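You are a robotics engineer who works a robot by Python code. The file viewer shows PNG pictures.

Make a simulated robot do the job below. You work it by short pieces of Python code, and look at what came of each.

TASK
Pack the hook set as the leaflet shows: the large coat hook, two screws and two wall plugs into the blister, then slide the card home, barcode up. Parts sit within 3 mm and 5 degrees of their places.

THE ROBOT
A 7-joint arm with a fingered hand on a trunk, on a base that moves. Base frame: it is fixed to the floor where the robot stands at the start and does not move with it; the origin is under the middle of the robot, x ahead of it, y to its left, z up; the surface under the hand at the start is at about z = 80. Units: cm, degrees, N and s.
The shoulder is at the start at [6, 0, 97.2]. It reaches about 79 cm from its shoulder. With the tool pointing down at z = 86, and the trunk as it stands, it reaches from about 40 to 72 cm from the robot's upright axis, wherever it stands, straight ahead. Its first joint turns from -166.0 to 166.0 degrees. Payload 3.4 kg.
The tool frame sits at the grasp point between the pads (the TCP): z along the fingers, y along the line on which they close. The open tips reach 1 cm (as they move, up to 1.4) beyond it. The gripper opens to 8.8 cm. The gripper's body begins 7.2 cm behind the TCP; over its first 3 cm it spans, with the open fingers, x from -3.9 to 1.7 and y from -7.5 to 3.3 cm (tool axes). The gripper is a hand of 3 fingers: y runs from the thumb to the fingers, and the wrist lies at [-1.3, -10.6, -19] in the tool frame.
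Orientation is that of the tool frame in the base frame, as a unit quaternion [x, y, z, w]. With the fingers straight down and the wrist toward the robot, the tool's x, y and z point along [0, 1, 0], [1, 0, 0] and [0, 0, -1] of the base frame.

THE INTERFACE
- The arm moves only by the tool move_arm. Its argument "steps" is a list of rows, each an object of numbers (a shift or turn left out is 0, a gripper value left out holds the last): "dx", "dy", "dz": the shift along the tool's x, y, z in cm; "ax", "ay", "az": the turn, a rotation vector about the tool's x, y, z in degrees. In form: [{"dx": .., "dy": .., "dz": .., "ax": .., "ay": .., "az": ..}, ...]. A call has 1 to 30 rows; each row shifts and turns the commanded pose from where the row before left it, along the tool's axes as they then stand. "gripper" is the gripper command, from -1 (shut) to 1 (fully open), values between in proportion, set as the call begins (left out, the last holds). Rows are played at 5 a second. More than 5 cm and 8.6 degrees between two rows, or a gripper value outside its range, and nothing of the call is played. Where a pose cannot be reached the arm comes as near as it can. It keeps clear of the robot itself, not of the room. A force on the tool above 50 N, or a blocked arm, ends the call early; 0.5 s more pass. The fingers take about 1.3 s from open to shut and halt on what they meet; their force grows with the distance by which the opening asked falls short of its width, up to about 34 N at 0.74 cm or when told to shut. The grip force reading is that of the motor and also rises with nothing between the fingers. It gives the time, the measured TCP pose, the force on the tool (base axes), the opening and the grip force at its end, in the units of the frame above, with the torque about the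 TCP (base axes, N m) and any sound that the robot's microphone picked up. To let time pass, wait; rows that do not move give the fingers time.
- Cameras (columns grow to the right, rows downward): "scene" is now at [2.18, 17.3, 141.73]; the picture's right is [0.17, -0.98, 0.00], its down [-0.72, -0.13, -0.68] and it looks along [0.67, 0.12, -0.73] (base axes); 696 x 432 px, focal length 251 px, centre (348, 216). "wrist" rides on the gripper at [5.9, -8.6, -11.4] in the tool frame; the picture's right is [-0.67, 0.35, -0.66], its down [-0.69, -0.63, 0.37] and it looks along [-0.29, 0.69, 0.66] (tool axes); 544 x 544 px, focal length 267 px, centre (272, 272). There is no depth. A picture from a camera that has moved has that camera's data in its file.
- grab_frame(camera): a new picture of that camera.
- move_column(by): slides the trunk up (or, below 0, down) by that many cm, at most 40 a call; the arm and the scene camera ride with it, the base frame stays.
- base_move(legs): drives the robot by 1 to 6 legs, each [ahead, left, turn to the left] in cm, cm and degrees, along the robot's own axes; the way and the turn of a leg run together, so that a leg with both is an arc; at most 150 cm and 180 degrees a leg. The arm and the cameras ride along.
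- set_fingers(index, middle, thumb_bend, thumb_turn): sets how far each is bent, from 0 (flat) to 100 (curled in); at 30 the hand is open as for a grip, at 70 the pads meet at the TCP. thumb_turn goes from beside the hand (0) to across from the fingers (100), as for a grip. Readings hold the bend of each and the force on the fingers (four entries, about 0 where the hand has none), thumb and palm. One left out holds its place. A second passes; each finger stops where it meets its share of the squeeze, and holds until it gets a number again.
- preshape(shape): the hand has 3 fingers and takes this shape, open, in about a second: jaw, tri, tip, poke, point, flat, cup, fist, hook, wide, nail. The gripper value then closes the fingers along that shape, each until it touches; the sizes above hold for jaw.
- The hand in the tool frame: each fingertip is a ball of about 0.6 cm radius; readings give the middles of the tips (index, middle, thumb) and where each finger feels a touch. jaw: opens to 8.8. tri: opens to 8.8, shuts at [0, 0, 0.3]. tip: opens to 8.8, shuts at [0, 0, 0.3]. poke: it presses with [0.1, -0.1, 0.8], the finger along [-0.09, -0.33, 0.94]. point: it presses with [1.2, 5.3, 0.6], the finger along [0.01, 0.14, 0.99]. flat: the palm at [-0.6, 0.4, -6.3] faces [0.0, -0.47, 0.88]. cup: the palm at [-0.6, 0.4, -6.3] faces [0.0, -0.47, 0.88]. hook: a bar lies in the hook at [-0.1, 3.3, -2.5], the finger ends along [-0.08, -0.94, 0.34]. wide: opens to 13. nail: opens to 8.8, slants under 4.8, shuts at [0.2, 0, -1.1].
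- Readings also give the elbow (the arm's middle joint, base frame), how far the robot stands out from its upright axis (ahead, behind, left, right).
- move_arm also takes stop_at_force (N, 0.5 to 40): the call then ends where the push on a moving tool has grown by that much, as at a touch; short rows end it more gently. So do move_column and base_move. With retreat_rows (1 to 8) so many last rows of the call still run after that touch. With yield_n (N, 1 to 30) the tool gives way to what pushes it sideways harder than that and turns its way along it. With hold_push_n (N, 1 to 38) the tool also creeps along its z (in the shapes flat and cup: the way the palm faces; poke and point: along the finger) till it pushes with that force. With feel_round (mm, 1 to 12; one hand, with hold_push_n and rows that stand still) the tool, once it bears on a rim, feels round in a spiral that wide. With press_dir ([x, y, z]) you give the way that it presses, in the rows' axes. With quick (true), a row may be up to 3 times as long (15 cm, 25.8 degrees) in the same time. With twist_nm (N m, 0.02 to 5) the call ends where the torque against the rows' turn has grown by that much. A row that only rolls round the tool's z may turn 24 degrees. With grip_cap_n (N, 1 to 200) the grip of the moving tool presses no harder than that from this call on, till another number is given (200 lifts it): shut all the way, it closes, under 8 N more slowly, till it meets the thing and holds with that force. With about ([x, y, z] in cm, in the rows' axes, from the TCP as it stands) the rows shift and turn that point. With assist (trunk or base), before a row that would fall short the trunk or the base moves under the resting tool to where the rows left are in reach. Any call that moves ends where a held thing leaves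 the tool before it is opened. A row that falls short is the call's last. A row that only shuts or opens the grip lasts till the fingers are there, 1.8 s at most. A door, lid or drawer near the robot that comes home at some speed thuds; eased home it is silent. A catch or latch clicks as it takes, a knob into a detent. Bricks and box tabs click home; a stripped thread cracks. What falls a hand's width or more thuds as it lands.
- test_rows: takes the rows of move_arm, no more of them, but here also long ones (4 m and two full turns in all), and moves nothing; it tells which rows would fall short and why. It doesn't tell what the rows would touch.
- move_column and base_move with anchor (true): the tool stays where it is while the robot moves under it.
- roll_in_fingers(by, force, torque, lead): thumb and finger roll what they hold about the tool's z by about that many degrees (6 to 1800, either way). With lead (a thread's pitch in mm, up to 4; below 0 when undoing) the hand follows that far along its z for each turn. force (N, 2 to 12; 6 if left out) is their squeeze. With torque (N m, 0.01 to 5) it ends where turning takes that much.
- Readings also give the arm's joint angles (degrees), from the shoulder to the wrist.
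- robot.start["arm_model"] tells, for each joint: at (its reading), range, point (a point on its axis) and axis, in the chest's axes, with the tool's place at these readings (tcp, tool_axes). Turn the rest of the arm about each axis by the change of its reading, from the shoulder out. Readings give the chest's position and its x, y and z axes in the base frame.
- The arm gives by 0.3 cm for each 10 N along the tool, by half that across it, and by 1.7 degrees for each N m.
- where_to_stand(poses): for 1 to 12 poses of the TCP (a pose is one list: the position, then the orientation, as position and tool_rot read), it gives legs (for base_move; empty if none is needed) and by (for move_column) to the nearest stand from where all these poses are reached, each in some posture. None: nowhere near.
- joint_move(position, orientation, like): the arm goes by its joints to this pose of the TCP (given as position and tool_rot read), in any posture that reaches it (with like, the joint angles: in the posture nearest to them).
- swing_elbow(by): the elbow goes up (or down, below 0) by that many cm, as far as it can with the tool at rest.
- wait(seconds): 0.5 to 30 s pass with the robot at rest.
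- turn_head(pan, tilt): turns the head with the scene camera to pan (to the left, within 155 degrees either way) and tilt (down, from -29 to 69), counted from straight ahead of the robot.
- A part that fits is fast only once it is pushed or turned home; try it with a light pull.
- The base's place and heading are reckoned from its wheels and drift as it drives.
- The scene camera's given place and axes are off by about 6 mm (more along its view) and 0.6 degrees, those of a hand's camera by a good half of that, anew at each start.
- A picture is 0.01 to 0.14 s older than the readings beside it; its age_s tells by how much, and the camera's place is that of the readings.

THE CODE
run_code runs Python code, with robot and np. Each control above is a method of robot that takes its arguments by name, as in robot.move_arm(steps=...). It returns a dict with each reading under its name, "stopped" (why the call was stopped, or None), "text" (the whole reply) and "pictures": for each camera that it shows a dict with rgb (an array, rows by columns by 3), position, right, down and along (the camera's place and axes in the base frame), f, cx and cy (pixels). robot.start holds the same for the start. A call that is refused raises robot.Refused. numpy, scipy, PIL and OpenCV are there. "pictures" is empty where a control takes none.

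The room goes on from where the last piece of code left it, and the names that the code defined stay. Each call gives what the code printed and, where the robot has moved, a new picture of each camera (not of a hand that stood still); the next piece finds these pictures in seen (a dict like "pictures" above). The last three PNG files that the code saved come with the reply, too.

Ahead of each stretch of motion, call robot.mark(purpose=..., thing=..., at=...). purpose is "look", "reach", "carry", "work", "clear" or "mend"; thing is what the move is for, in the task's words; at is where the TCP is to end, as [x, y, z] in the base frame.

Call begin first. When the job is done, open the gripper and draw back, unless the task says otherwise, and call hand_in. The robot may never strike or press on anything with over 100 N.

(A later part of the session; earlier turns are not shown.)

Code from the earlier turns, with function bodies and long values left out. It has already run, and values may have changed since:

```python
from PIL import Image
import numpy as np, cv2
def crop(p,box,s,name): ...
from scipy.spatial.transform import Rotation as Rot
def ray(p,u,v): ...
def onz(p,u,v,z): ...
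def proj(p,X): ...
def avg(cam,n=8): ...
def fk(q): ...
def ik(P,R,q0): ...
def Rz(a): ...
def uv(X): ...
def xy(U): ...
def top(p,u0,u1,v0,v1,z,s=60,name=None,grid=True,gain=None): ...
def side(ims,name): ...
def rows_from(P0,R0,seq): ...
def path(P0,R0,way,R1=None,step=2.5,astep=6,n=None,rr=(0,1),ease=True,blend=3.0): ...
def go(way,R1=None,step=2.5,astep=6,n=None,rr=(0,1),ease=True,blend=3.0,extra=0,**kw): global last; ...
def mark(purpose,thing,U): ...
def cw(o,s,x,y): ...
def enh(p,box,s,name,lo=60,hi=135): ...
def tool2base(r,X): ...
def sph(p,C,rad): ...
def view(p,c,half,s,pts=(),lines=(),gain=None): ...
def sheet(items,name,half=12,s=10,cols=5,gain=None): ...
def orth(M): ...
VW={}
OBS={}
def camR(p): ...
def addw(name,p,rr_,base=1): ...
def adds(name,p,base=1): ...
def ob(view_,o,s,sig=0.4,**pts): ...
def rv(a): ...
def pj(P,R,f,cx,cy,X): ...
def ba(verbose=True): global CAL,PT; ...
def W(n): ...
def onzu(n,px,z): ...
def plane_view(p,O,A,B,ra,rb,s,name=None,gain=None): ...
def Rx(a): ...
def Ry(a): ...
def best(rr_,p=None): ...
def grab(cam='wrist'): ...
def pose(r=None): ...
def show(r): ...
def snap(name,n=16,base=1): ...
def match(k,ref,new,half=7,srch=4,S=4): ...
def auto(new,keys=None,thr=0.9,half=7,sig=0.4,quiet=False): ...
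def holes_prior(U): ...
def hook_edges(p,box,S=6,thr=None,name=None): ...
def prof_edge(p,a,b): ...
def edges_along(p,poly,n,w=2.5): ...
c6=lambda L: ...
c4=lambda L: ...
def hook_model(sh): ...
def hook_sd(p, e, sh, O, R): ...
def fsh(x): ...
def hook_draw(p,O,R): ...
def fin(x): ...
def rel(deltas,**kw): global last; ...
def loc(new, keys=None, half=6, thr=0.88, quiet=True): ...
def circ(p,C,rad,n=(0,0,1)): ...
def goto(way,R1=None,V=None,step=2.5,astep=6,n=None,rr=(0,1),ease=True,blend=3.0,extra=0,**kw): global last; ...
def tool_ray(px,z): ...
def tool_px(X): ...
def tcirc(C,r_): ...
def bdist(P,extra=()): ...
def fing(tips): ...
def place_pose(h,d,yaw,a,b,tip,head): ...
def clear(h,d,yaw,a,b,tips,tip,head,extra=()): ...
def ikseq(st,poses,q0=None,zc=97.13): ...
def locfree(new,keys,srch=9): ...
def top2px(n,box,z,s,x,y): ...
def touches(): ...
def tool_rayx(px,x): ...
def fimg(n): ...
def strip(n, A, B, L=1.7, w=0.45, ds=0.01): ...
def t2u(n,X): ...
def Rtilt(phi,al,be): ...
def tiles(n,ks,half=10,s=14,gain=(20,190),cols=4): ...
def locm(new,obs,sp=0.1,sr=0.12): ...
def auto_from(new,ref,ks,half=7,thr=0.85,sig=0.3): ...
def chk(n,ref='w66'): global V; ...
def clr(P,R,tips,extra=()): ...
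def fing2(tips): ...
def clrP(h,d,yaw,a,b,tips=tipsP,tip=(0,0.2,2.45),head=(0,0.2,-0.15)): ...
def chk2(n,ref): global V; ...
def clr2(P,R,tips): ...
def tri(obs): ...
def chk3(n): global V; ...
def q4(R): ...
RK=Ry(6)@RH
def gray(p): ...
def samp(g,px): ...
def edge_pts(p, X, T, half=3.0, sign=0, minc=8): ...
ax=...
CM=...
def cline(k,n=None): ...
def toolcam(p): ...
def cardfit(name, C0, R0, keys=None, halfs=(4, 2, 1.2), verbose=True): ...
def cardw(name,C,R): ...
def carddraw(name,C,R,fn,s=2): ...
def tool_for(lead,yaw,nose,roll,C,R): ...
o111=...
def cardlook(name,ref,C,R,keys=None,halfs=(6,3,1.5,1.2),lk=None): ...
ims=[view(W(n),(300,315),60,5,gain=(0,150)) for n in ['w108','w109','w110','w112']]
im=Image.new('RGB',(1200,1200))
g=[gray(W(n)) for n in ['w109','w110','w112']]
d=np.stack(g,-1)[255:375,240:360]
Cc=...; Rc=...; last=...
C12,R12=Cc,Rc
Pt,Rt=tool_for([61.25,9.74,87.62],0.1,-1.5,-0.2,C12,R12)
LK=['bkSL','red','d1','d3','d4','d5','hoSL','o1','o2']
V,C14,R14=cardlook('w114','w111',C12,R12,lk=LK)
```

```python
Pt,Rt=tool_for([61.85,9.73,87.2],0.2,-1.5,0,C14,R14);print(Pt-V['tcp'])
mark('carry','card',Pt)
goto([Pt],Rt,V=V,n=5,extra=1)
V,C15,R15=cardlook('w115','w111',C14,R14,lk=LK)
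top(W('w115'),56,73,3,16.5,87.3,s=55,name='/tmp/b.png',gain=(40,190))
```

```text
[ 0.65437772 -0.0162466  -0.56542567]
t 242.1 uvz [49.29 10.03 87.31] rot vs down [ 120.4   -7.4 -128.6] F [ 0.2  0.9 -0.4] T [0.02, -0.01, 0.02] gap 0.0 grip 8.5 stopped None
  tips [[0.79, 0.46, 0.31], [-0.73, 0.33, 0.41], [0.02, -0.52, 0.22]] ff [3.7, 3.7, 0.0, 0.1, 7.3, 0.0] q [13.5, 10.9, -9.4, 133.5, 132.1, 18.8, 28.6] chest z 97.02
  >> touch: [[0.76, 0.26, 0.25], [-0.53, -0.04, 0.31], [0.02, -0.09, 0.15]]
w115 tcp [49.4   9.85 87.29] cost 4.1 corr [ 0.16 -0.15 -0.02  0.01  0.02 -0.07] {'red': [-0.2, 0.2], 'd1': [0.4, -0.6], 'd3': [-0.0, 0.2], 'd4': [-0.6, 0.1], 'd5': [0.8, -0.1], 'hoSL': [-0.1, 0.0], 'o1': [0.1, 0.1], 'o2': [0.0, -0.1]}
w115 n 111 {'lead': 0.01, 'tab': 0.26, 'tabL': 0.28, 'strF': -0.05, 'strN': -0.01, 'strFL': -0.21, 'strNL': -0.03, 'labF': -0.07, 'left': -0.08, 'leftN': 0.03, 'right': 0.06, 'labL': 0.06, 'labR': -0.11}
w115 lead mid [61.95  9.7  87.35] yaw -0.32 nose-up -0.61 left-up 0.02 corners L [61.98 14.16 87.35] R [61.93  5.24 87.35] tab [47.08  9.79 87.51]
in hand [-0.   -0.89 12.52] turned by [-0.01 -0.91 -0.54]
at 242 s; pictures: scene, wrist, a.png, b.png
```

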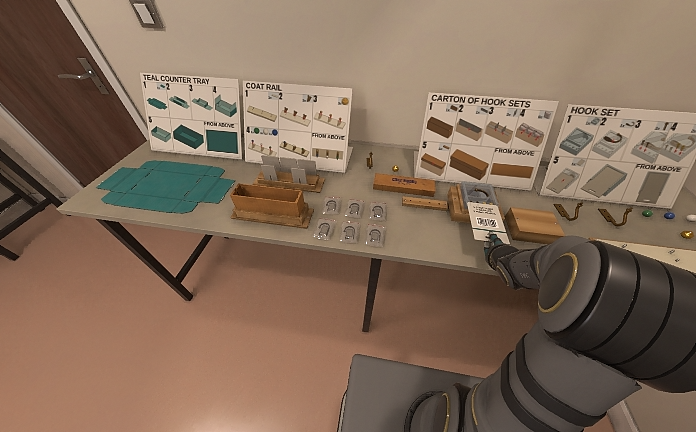

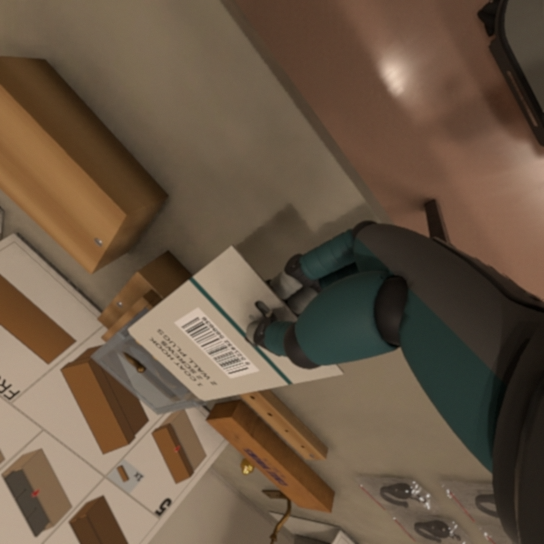

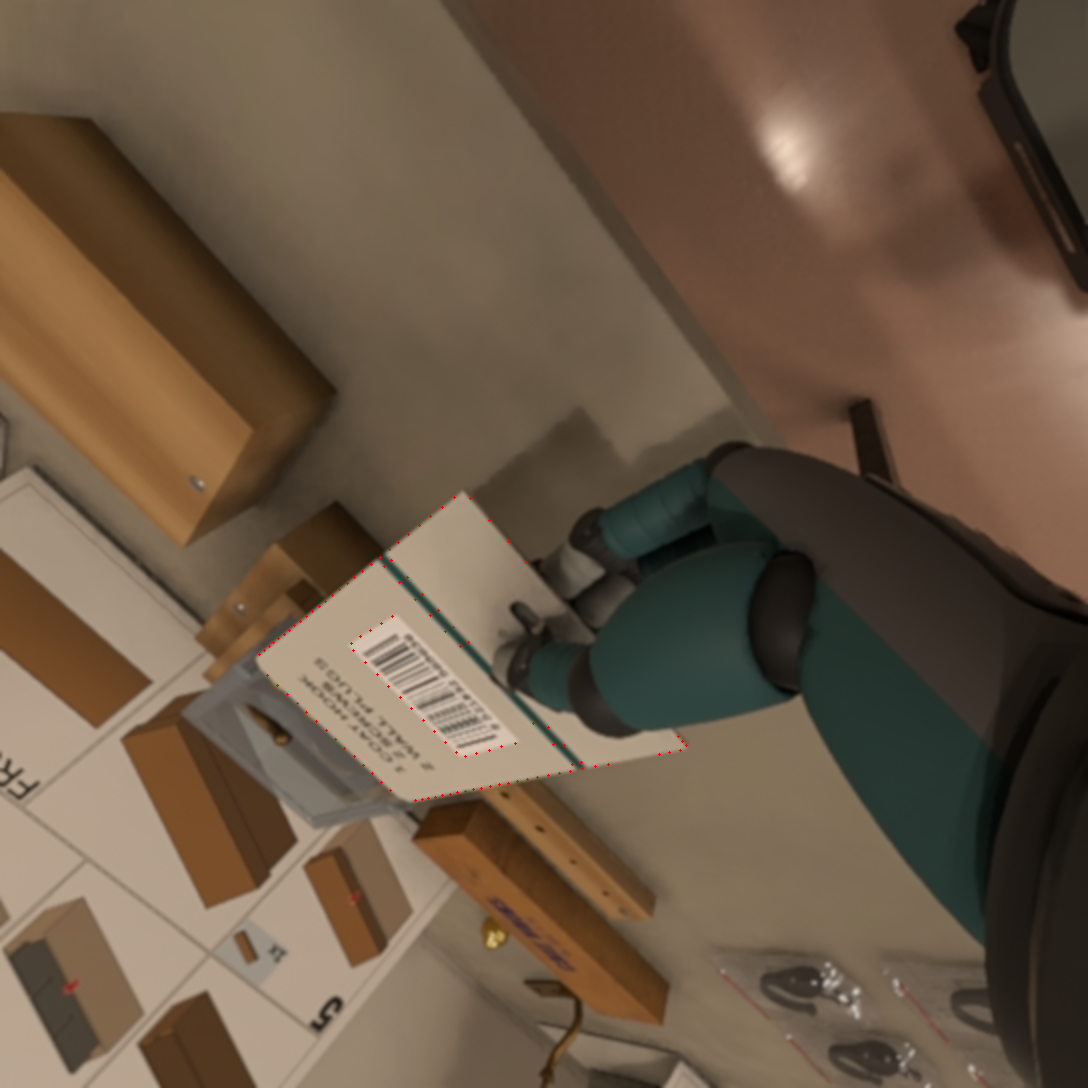

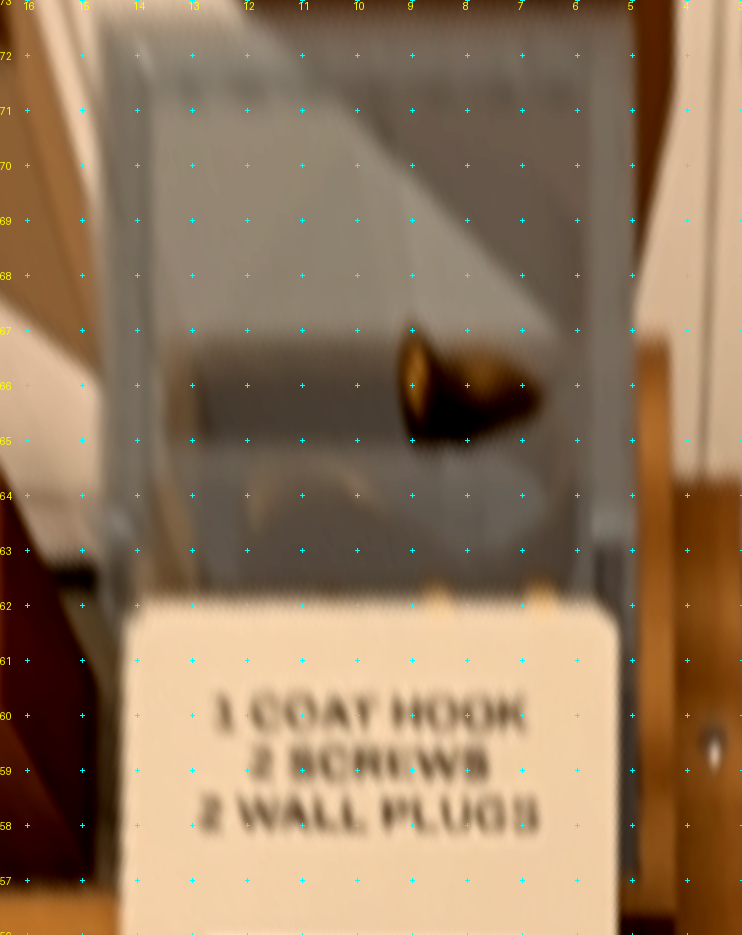

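```python
Pt=V['tcp']+np.array([2.4,-0.08,-0.03])
mark('work','card',[59.0,9.75,87.2])
goto([Pt],V['Rt'],V=V,n=8,ease=False,stop_at_force=2.5)
V,C16,R16=cardlook('w116','w111',C15,R15,lk=LK)
top(W('w116'),56,73,3,16.5,87.35,s=55,name='/tmp/b.png',gain=(40,190))
```

```text
t 244.3 uvz [51.72  9.88 87.28] rot vs down [ 120.3   -7.5 -128.6] F [-0.2  0.6  0.4] T [0.0, -0.02, 0.02] gap 0.0 grip 8.1 stopped None
  tips [[0.67, 0.49, 0.28], [-0.73, 0.33, 0.41], [0.15, -0.48, 0.32]] ff [3.5, 3.9, 0.1, 0.0, 7.4, 0.1] q [13.4, 14.8, -8.1, 128.0, 130.9, 17.2, 31.3] chest z 97.02
  >> touch: [[0.83, 0.07, 0.28], [-0.72, 0.04, 0.34], [0.04, -0.07, 0.25]]
w116 tcp [51.83  9.69 87.3 ] cost 4.6 corr [ 0.16 -0.15  0.02  0.01  0.02 -0.06] {'red': [-0.3, 0.2], 'd1': [0.5, -0.6], 'd3': [-0.0, 0.2], 'd4': [-0.5, 0.1], 'd5': [0.9, -0.1], 'hoSL': [-0.2, -0.0], 'o1': [0.1, 0.2], 'o2': [0.0, -0.2]}
w116 n 111 {'lead': 0.03, 'tab': 0.16, 'tabL': 0.19, 'strF': -0.05, 'strN': -0.01, 'strFL': -0.16, 'strNL': -0.05, 'labF': -0.12, 'left': -0.04, 'leftN': 0.03, 'right': 0.06, 'labL': 0.07, 'labR': -0.1}
w116 lead mid [64.42  9.68 87.36] yaw 0.23 nose-up -0.65 left-up 0.13 corners L [64.4  14.14 87.37] R [64.44  5.22 87.35] tab [49.55  9.63 87.53]
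in hand [-0.13 -0.91 12.55] turned by [0.15 0.02 0.55]
at 244 s; pictures: scene, wrist, a.png, b.png
```

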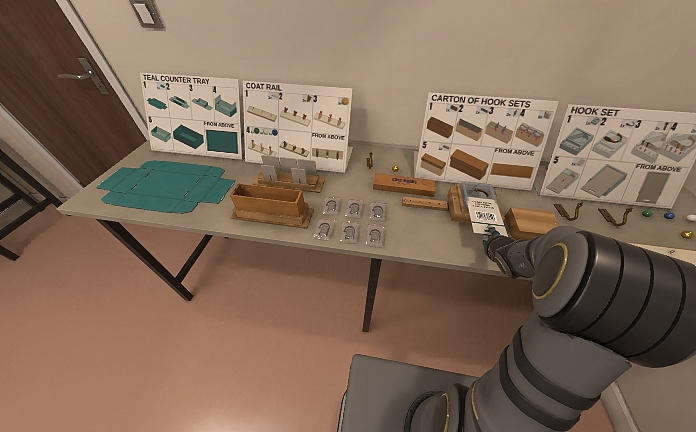

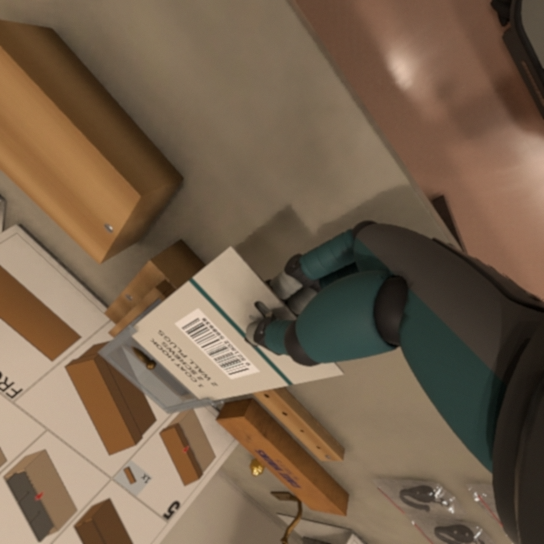

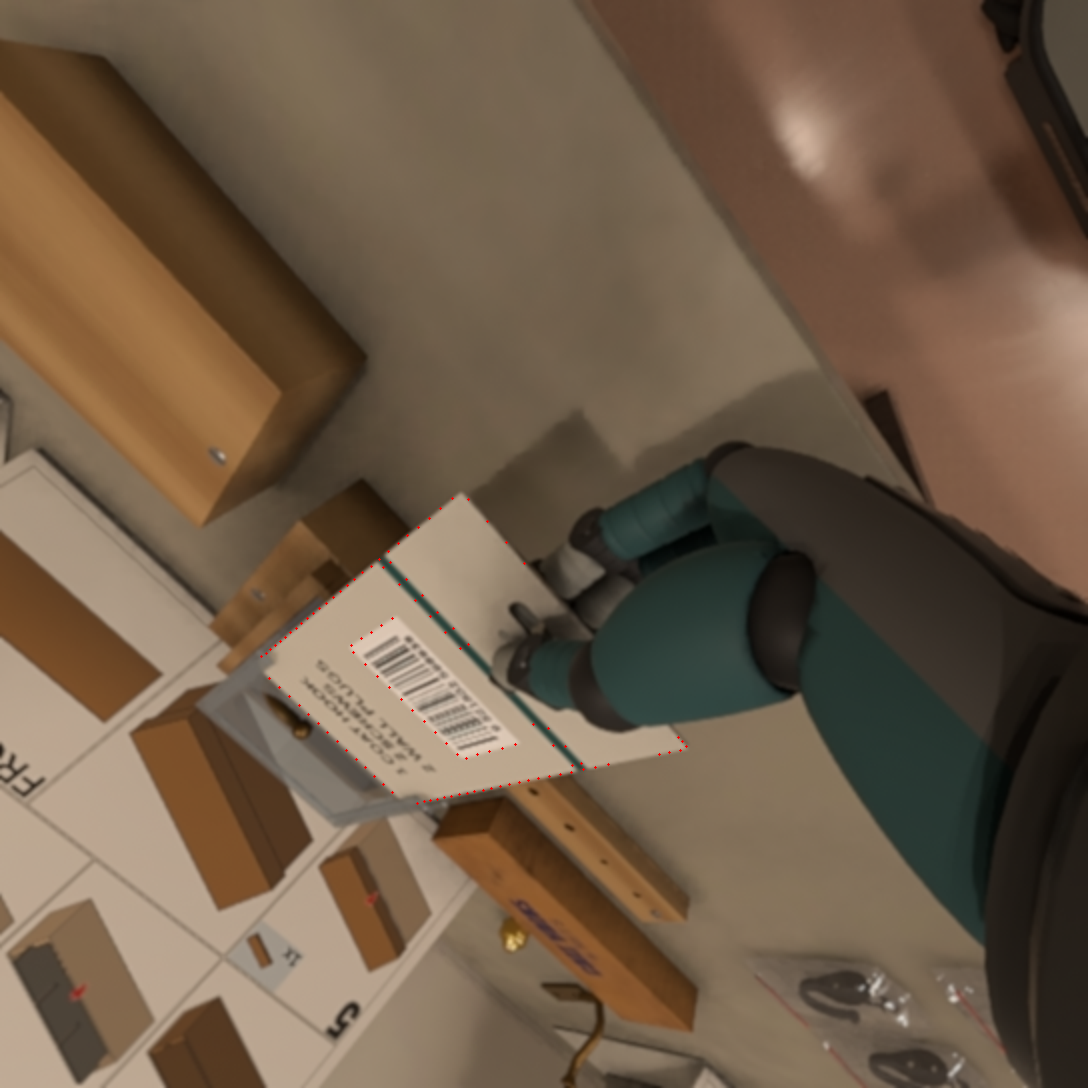

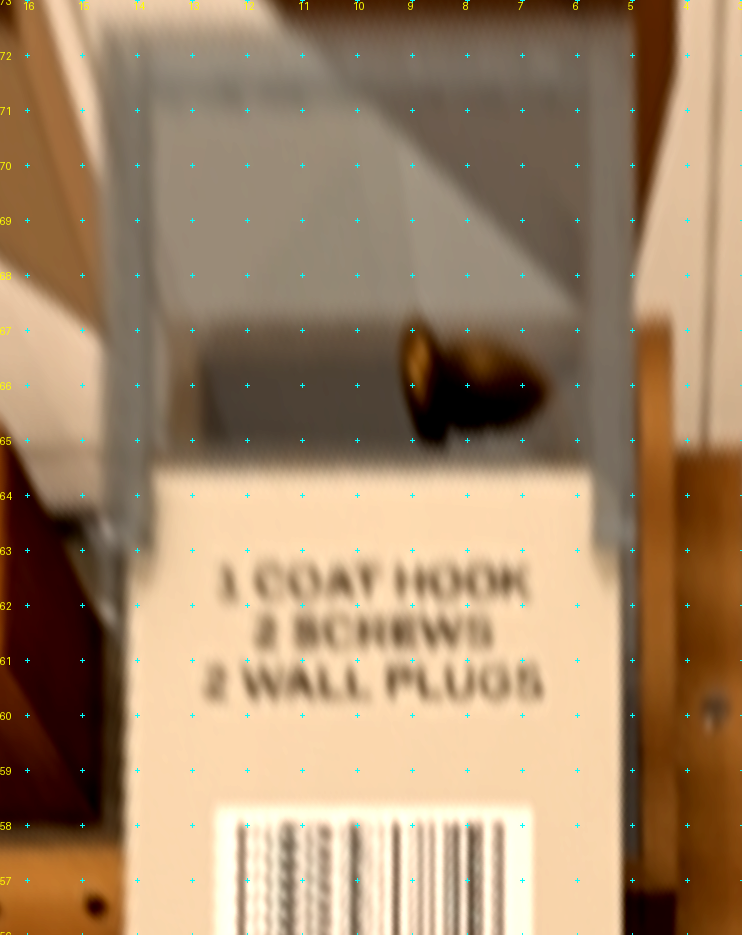

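```python
Pt,Rt=tool_for([70.6,9.71,87.36],0.23,-0.05,0.05,C16,R16);print(Pt-V['tcp'])
goto([Pt],Rt,V=V,n=14,ease=False,stop_at_force=3.0)
KK=['tab','tabL','strF','strN','strFL','strNL','labF','labL','labR','leftN','lead']
CM['rightN']=('b',-4.458,(-14.5,-11.3));KK.append('rightN')
V,C17,R17=cardlook('w117','w116',C16,R16,lk=LK,keys=KK,halfs=(3,1.5,1.2))
top(W('w117'),55,74,3,16.5,87.35,s=55,name='/tmp/b.png',gain=(40,200))
```

```text
[ 6.18379399  0.02451517 -0.13157228]
t 247.6 uvz [57.75  9.86 87.26] rot vs down [ 120.9   -7.7 -128.2] F [-0.2  0.7  0.9] T [0.0, 0.0, -0.05] gap 0.0 grip 7.8 stopped None
  tips [[0.67, 0.49, 0.28], [-0.73, 0.33, 0.41], [0.15, -0.48, 0.32]] ff [3.3, 3.9, 0.0, 0.1, 7.3, 0.0] q [14.1, 24.2, -4.0, 114.0, 127.1, 12.6, 37.9] chest z 97.02
  >> touch: [[0.88, 0.11, 0.3], [-0.7, 0.0, 0.29], [-0.01, -0.1, 0.23]]
w117 tcp [57.91  9.84 87.28] cost 5.1 corr [ 0.15  0.03  0.02 -0.    0.03 -0.02] {'bkSL': [0.0, -0.1], 'red': [-0.3, 0.2], 'd1': [0.5, -0.7], 'd3': [0.1, 0.0], 'd4': [-0.5, 0.2], 'd5': [0.9, 0.0], 'hoSL': [-0.2, 0.0], 'o1': [0.2, 0.2], 'o2': [-0.2, -0.1]}
w117 n 68 {'tab': -0.07, 'tabL': 0.15, 'strF': -0.03, 'strN': 0.02, 'strFL': -0.04, 'strNL': 0.03, 'labF': 0.03, 'labL': 0.04, 'labR': -0.07, 'leftN': -0.08, 'lead': -0.01, 'rightN': 0.02}
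w117 lead mid [70.48  9.66 87.39] yaw -0.54 nose-up -0.47 left-up -0.07 corners L [70.52 14.12 87.38] R [70.43  5.2  87.39] tab [55.61  9.8  87.51]
in hand [ 0.02 -0.84 12.55] turned by [-0.19  0.29 -0.68]
at 248 s; pictures: scene, wrist, a.png, b.png
```

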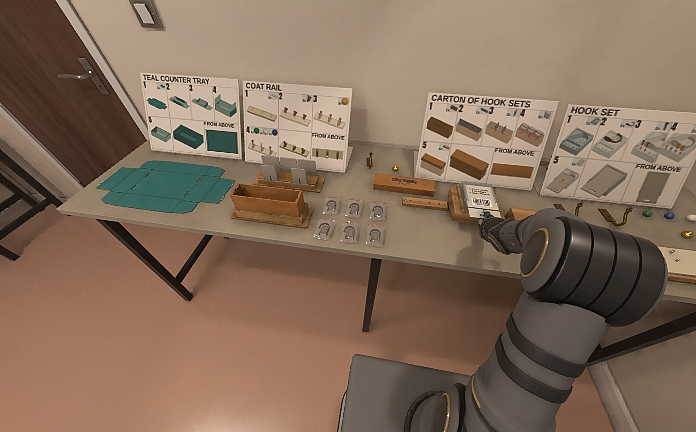

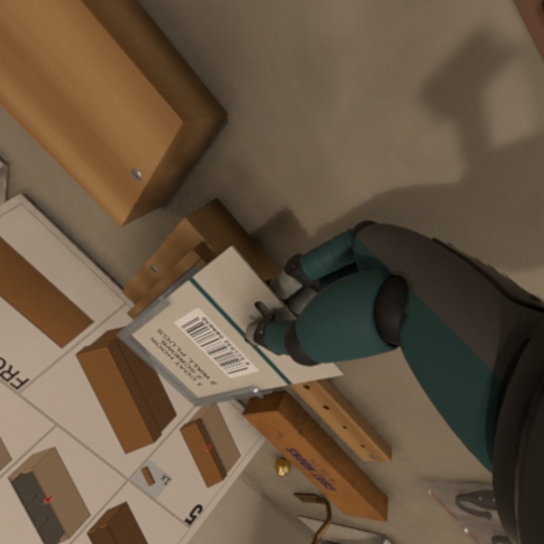

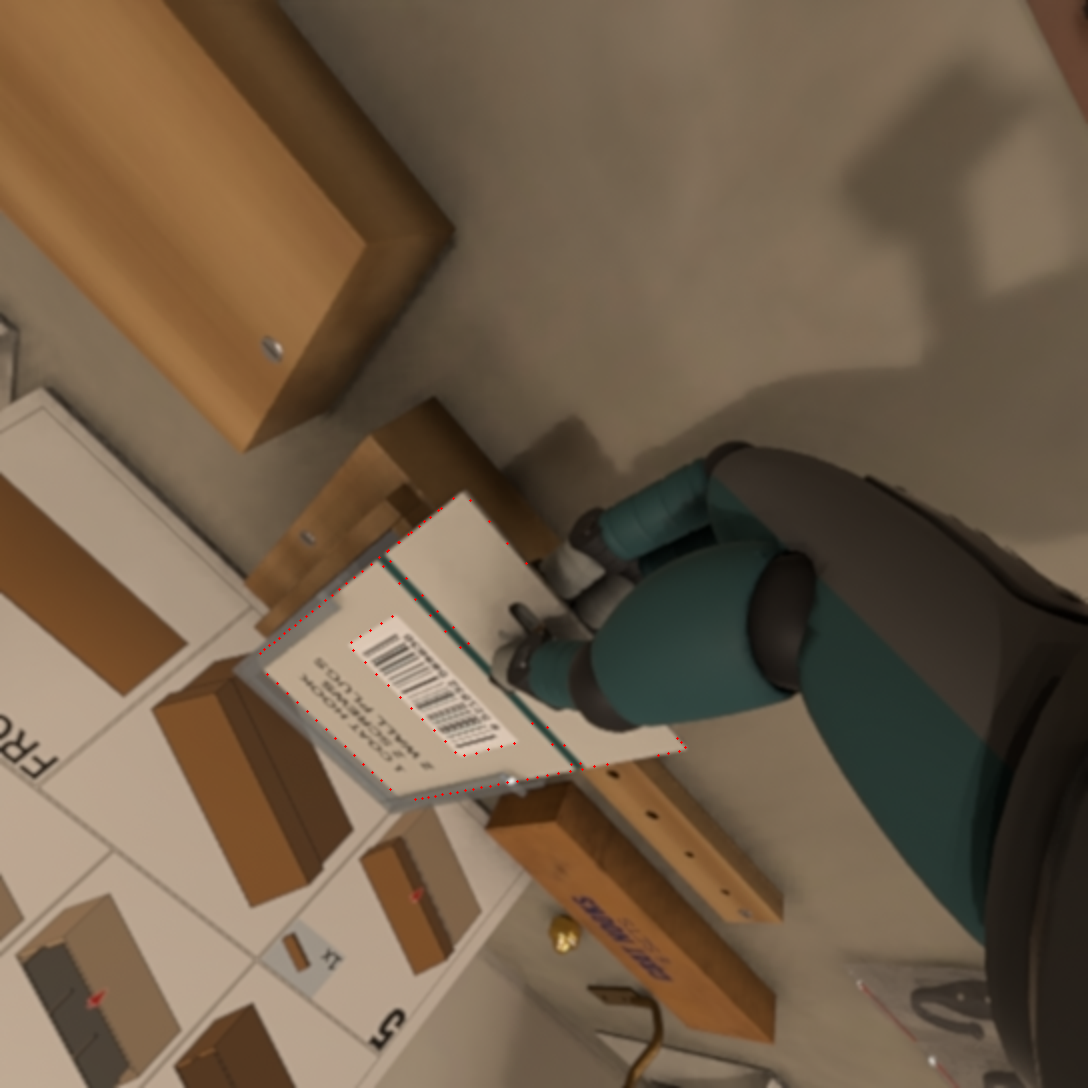

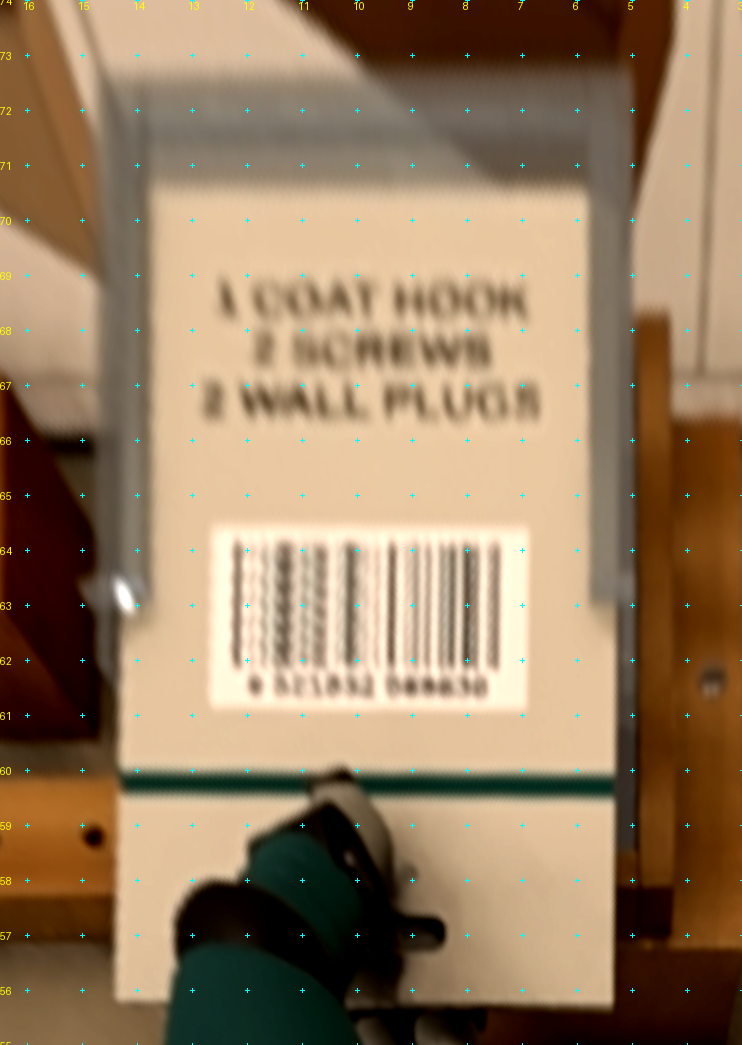

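```python
Pt=V['tcp']+np.array([2.0,-0.1,-0.08])
mark('work','card',[59.5,9.75,87.2])
goto([Pt],V['Rt'],V=V,n=12,ease=False,stop_at_force=4.0)
V,C18,R18=cardlook('w118','w117',C17,R17,lk=LK,keys=KK,halfs=(3,1.5,1.2))
top(W('w118'),55,74,3,16.5,87.35,s=55,name='/tmp/b.png',gain=(40,200))
```

```text
t 250.2 uvz [59.1   9.78 87.22] rot vs down [ 121.    -7.5 -128.2] F [-0.9 -0.5  0.7] T [0.0, 0.03, -0.01] gap 0.0 grip 8.0 stopped stopped in row 11: the force on the tool changed by as much as was asked; the commanded pose now lies on the row's line, as far along as the tool got
  tips [[0.73, 0.65, 0.28], [-0.78, 0.47, 0.42], [0.15, -0.48, 0.32]] ff [3.5, 3.8, 0.1, 0.0, 7.3, 0.0] q [15.6, 26.3, -2.0, 110.6, 124.4, 11.3, 40.4] chest z 97.02
  >> touch: [[0.81, 0.18, 0.34], [-0.81, -0.05, 0.37], [-0.05, -0.08, 0.37]]
  >> stopped in row 11: the force on the tool changed by as much as was asked; the commanded pose now lies on the row's line, as far along as the tool got
w118 tcp [59.19  9.65 87.2 ] cost 5.1 corr [ 0.12 -0.11 -0.01 -0.07  0.06  0.  ] {'bkSL': [0.1, -0.1], 'red': [-0.4, 0.2], 'd1': [0.5, -0.7], 'd3': [0.1, 0.1], 'd4': [-0.5, 0.2], 'd5': [1.0, -0.0], 'o1': [0.0, 0.2], 'o2': [-0.2, -0.1]}
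w118 n 68 {'tab': -0.75, 'tabL': -0.38, 'strF': 0.06, 'strN': 0.01, 'strFL': 0.06, 'strNL': 0.13, 'labF': -1.01, 'labL': -0.02, 'labR': 0.03, 'leftN': 0.83, 'lead': -0.04, 'rightN': -0.01}
w118 lead mid [71.71  9.74 87.22] yaw 0.61 nose-up -0.99 left-up 0.07 corners L [71.67 14.2  87.23] R [71.76  5.28 87.22] tab [56.85  9.58 87.48]
in hand [-0.24 -0.77 12.5 ] turned by [0.07 0.5  1.04]
at 250 s; pictures: scene, wrist, a.png, b.png
```

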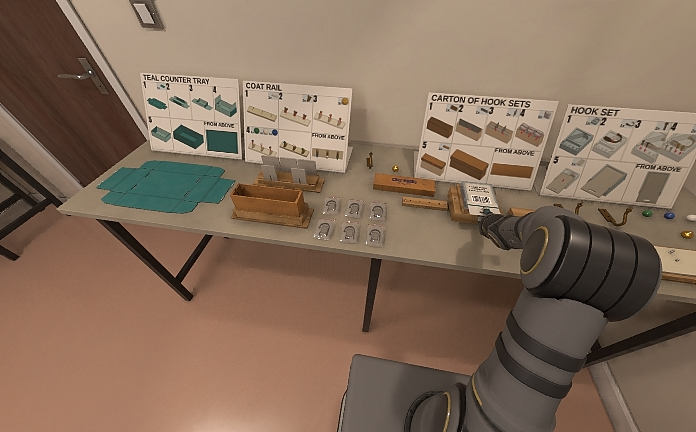

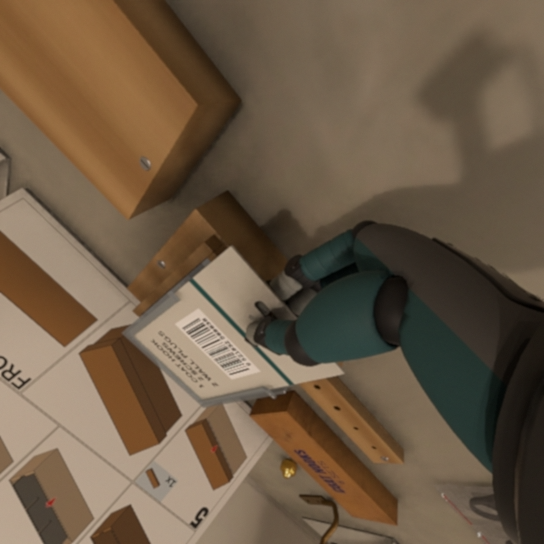

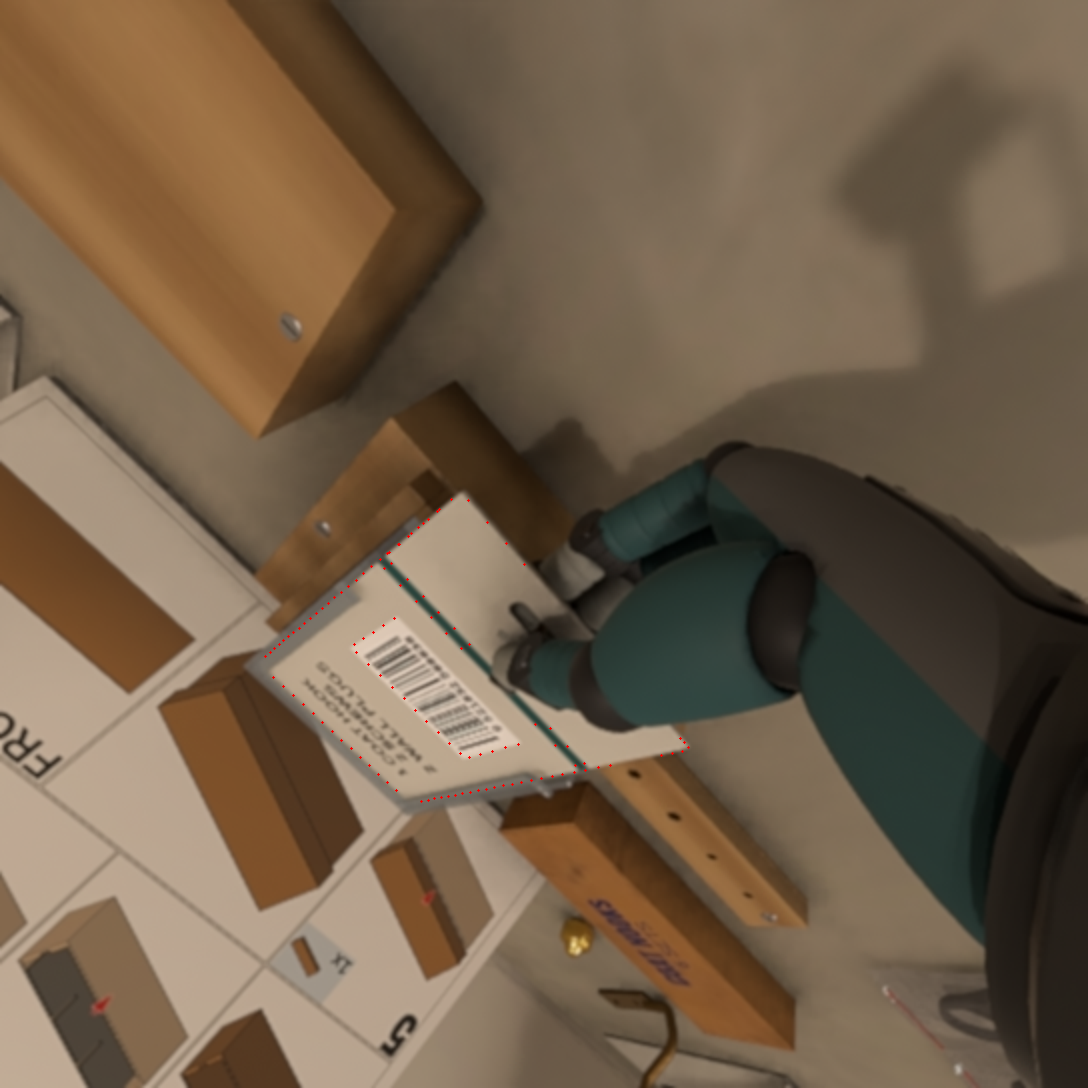

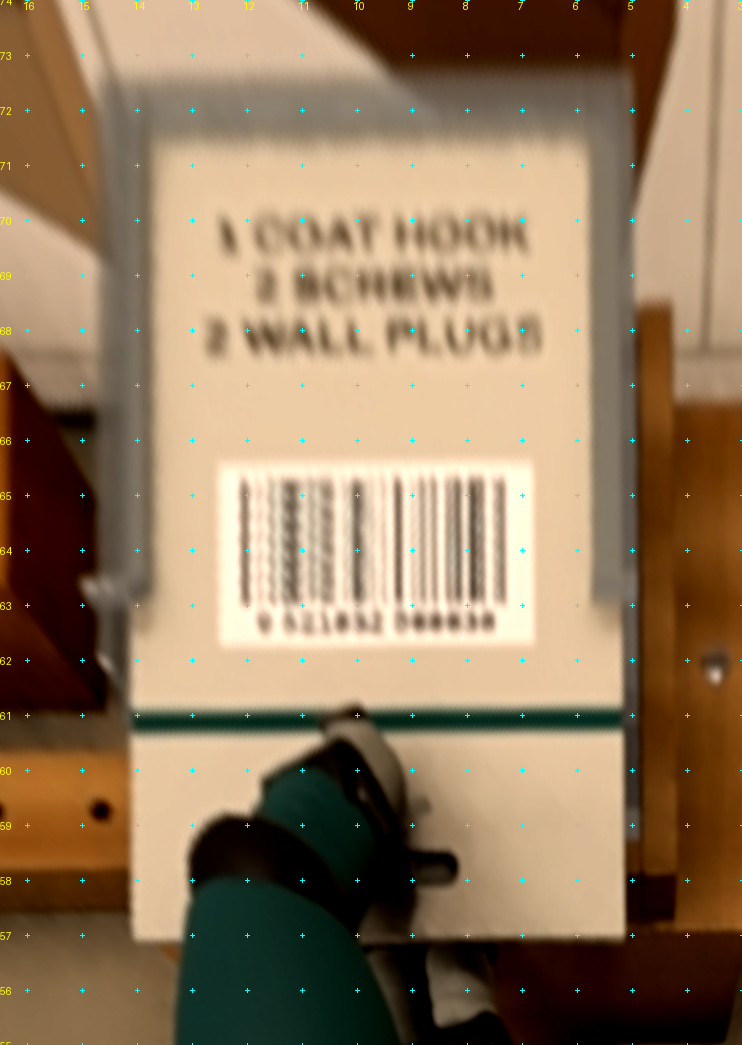

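```python
K2=[k for k in KK if k!='lead']
C18,R18=cardfit('w118',C17,R17,keys=K2,halfs=(3,1.5,1.2));cardw('w118',C18,R18)
# views from above the back of the blister
L=[]
for n in VW:
    try:
        p=W(n);c=uv(p['position']);q=proj(p,np.array([xy([71.6,9.75,87.3]),xy([71.6,5.2,87.3]),xy([71.6,14.3,87.3])]))
        d=(xy([71.6,9.75,87.3])-p['position'])@p['along']
        if d>0 and (q>5).all() and (q<539).all(): L.append((np.linalg.norm(c-[71.6,9.75,87.3]),n,c.round(1)))
    except Exception as e: pass
for x in sorted(L,key=lambda x:x[0])[:25]: print(x)
```

```text
w118 n 54 {'tab': 0.0, 'tabL': 0.03, 'strF': -0.02, 'strN': 0.01, 'strFL': -0.1, 'strNL': 0.02, 'labF': 0.05, 'labL': 0.08, 'labR': -0.04, 'leftN': -0.11, 'rightN': -0.01}
w118 lead mid [71.75  9.7  87.37] yaw 0.43 nose-up -0.13 left-up 0.02 corners L [71.72 14.16 87.37] R [71.78  5.24 87.37] tab [56.88  9.59 87.4 ]
(np.float64(18.543896331192705), 'w86', array([59.4, 18.2, 98.5]))
(np.float64(18.660834725204793), 'w102', array([60.5, 19.7, 98.5]))
(np.float64(18.686191873456284), 'w103', array([60.8, 20.1, 98.5]))
(np.float64(18.749711615391636), 'w87', array([59.4, 18.5, 98.6]))
(np.float64(18.99220022270024), 'w85', array([59.3, 18.2, 99.1]))
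(np.float64(19.023118543955395), 'w70', array([60.7, 20.8, 98.3]))
(np.float64(19.066525335611246), 'w84', array([59.3, 18.4, 99.1]))
(np.float64(19.293909582592942), 'w69', array([60.5, 20.7, 98.7]))
(np.float64(19.35417333160965), 'w64', array([60.7, 20.7, 98.9]))
(np.float64(19.373661429970976), 'w83', array([59.4, 18.3, 99.7]))
(np.float64(19.381358285664593), 'w65', array([60.5, 20.8, 98.8]))
(np.float64(19.431269034833058), 'w71', array([60.5, 21.1, 98.6]))
(np.float64(19.53032282791416), 'w67', array([60.4, 20.8, 98.9]))
(np.float64(19.5385899819966), 'w68', array([60.4, 20.8, 98.9]))
(np.float64(19.74615043100102), 'w66', array([60.6, 20.8, 99.4]))
(np.float64(19.81084935310505), 'w82', array([ 59.4,  18.3, 100.4]))
(np.float64(19.883228372317234), 'w101', array([60.3, 20.1, 99.9]))
(np.float64(19.969691994204428), 'w104', array([ 60.5,  19.7, 100.6]))
(np.float64(20.01156459785955), 'w8', array([57. , 16.5, 99.2]))
(np.float64(20.031335039928862), 'w63', array([60.5, 20.7, 99.9]))
(np.float64(20.233261163273216), 'w88', array([ 59.5,  18.4, 101. ]))
(np.float64(20.416522019964734), 'w62', array([ 60.5,  20.6, 100.6]))
(np.float64(20.934692258310655), 'w7', array([ 56.9,  16.3, 100.7]))
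(np.float64(20.95123713431285), 'w72', array([ 60.5,  21.2, 100.9]))
(np.float64(21.768857872217275), 'w20', array([ 59. ,  20.8, 101.2]))
at 250 s; pictures: none, as the robot has not moved
```

```python
ns=['w102','w104','w88','w8','w117','w118']
ims=[top(W(n),69,74,4,15.5,87.37,s=60,gain=(40,200)) for n in ns]
im=Image.new('RGB',(ims[0].width*2,ims[0].height*3))
for i,t in enumerate(ims): im.paste(t,(t.width*(i%2),t.height*(i//2)))
im.save('/tmp/a.png')
import matplotlib
matplotlib.use('Agg')
import matplotlib.pyplot as plt
fig,ax=plt.subplots(2,1,figsize=(12,10))
for n in ['w102','w104','w88','w8','w111','w114','w115','w116','w117','w118']:
    p=W(n);g=gray(p);us=np.arange(69.5,73.8,0.02)
    for a,vs in zip(ax,[np.arange(11.5,13.2,.1),np.arange(6.4,8,.1)]):
        pr=np.mean([samp(g,proj(p,np.array([xy([u,v,87.37]) for u in us]))) for v in vs],0);a.plot(us,pr,label=n+str(uv(p['position']).round(1)))
for a in ax: a.grid();a.legend(fontsize=7)
plt.savefig('/tmp/b.png')
```

```text
Traceback (most recent call last):
  File "code183", line 6, in <module>
    import matplotlib
ModuleNotFoundError: No module named 'matplotlib'
at 250 s; pictures: a.png
```

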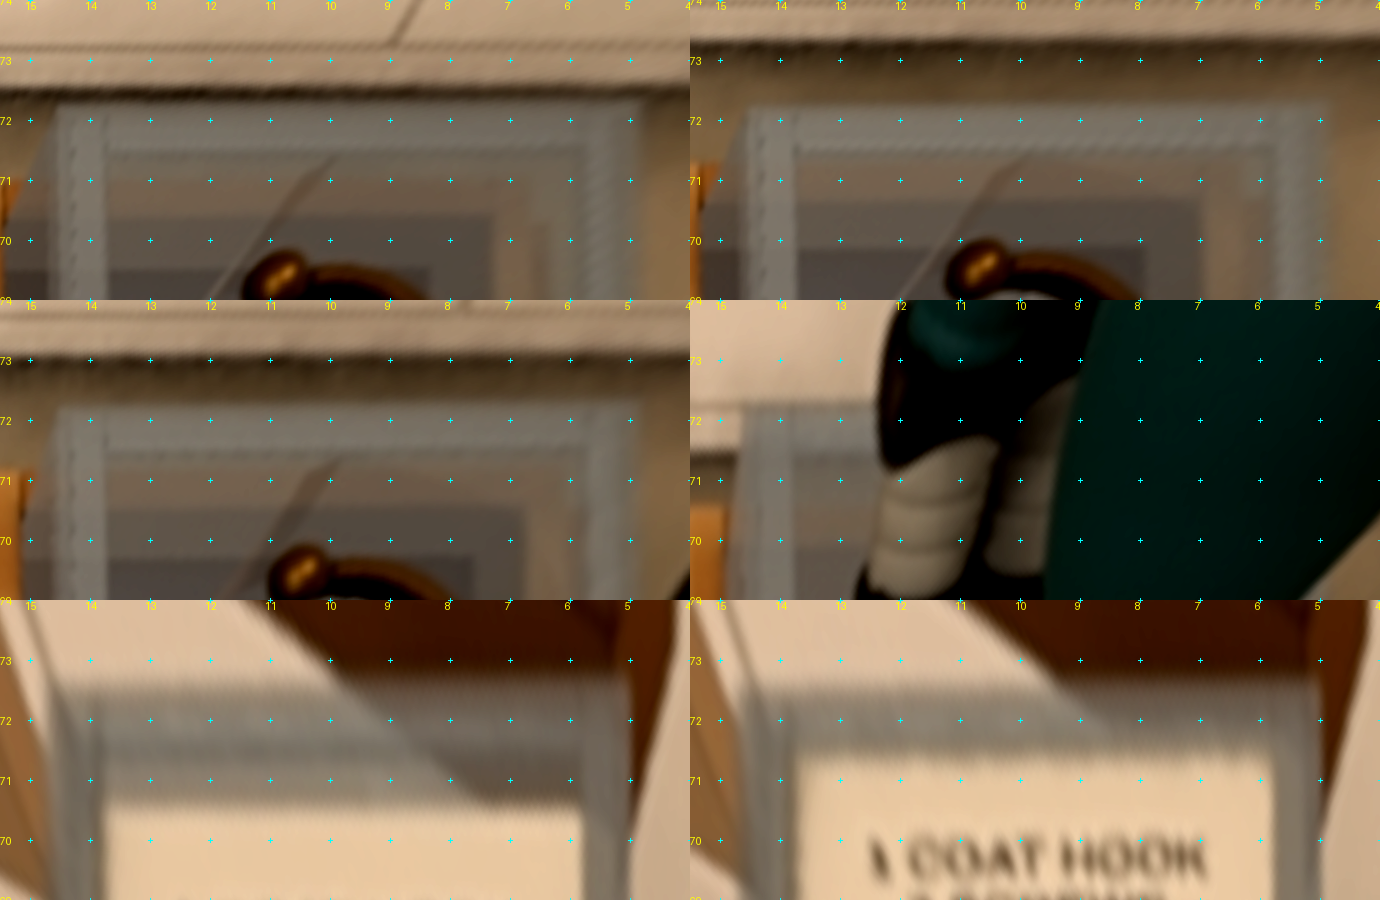

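```python
rel([[0.1,0,0]]*6+[[0,0,0]]*2,stop_at_force=8.0)
V,C19,R19=cardlook('w119','w118',C18,R18,lk=LK,keys=K2,halfs=(3,1.5,1.2))
a=top(W('w118'),55,74,3,16.5,87.37,s=50,gain=(40,200));b=top(W('w119'),55,74,3,16.5,87.37,s=50,gain=(40,200))
im=Image.new('RGB',(a.width*2,a.height));im.paste(a,(0,0));im.paste(b,(a.width,0));im.save('/tmp/b.png')
```

```text
t 251.9 uvz [59.18  9.71 87.16] rot vs down [ 120.9   -7.6 -128.2] F [-3.8 -0.5 -0.8] T [-0.02, 0.01, -0.02] gap 0.0 grip 8.0 stopped stopped in row 6: the force on the tool changed by as much as was asked; the commanded pose now lies on the row's line, as far along as the tool got
  tips [[0.73, 0.65, 0.28], [-0.78, 0.47, 0.42], [0.15, -0.48, 0.32]] ff [3.7, 4.4, 0.0, 0.1, 8.3, 0.1] q [15.8, 26.6, -1.7, 110.2, 123.9, 11.1, 40.8] chest z 97.02
  >> touch: [[0.83, 0.22, 0.23], [-0.74, 0.01, 0.44], [0.01, -0.14, 0.33]]
  >> stopped in row 6: the force on the tool changed by as much as was asked; the commanded pose now lies on the row's line, as far along as the tool got
w119 tcp [59.32  9.61 87.24] cost 5.2 corr [ 0.16 -0.06  0.07 -0.04  0.04  0.01] {'bkSL': [0.1, -0.1], 'red': [-0.4, 0.1], 'd1': [0.6, -0.7], 'd3': [0.1, 0.1], 'd4': [-0.5, 0.2], 'd5': [1.0, 0.0], 'o1': [0.0, 0.2], 'o2': [-0.3, -0.1]}
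w119 n 54 {'tab': -0.01, 'tabL': 0.03, 'strF': -0.02, 'strN': 0.01, 'strFL': -0.09, 'strNL': 0.0, 'labF': 0.02, 'labL': 0.05, 'labR': -0.03, 'leftN': -0.06, 'rightN': -0.02}
w119 lead mid [71.75  9.68 87.38] yaw 0.41 nose-up -0.23 left-up -0.03 corners L [71.71 14.14 87.37] R [71.78  5.22 87.38] tab [56.88  9.58 87.44]
in hand [-0.22 -0.89 12.4 ] turned by [0.03 0.1  0.02]
at 252 s; pictures: scene, wrist, a.png, b.png
```

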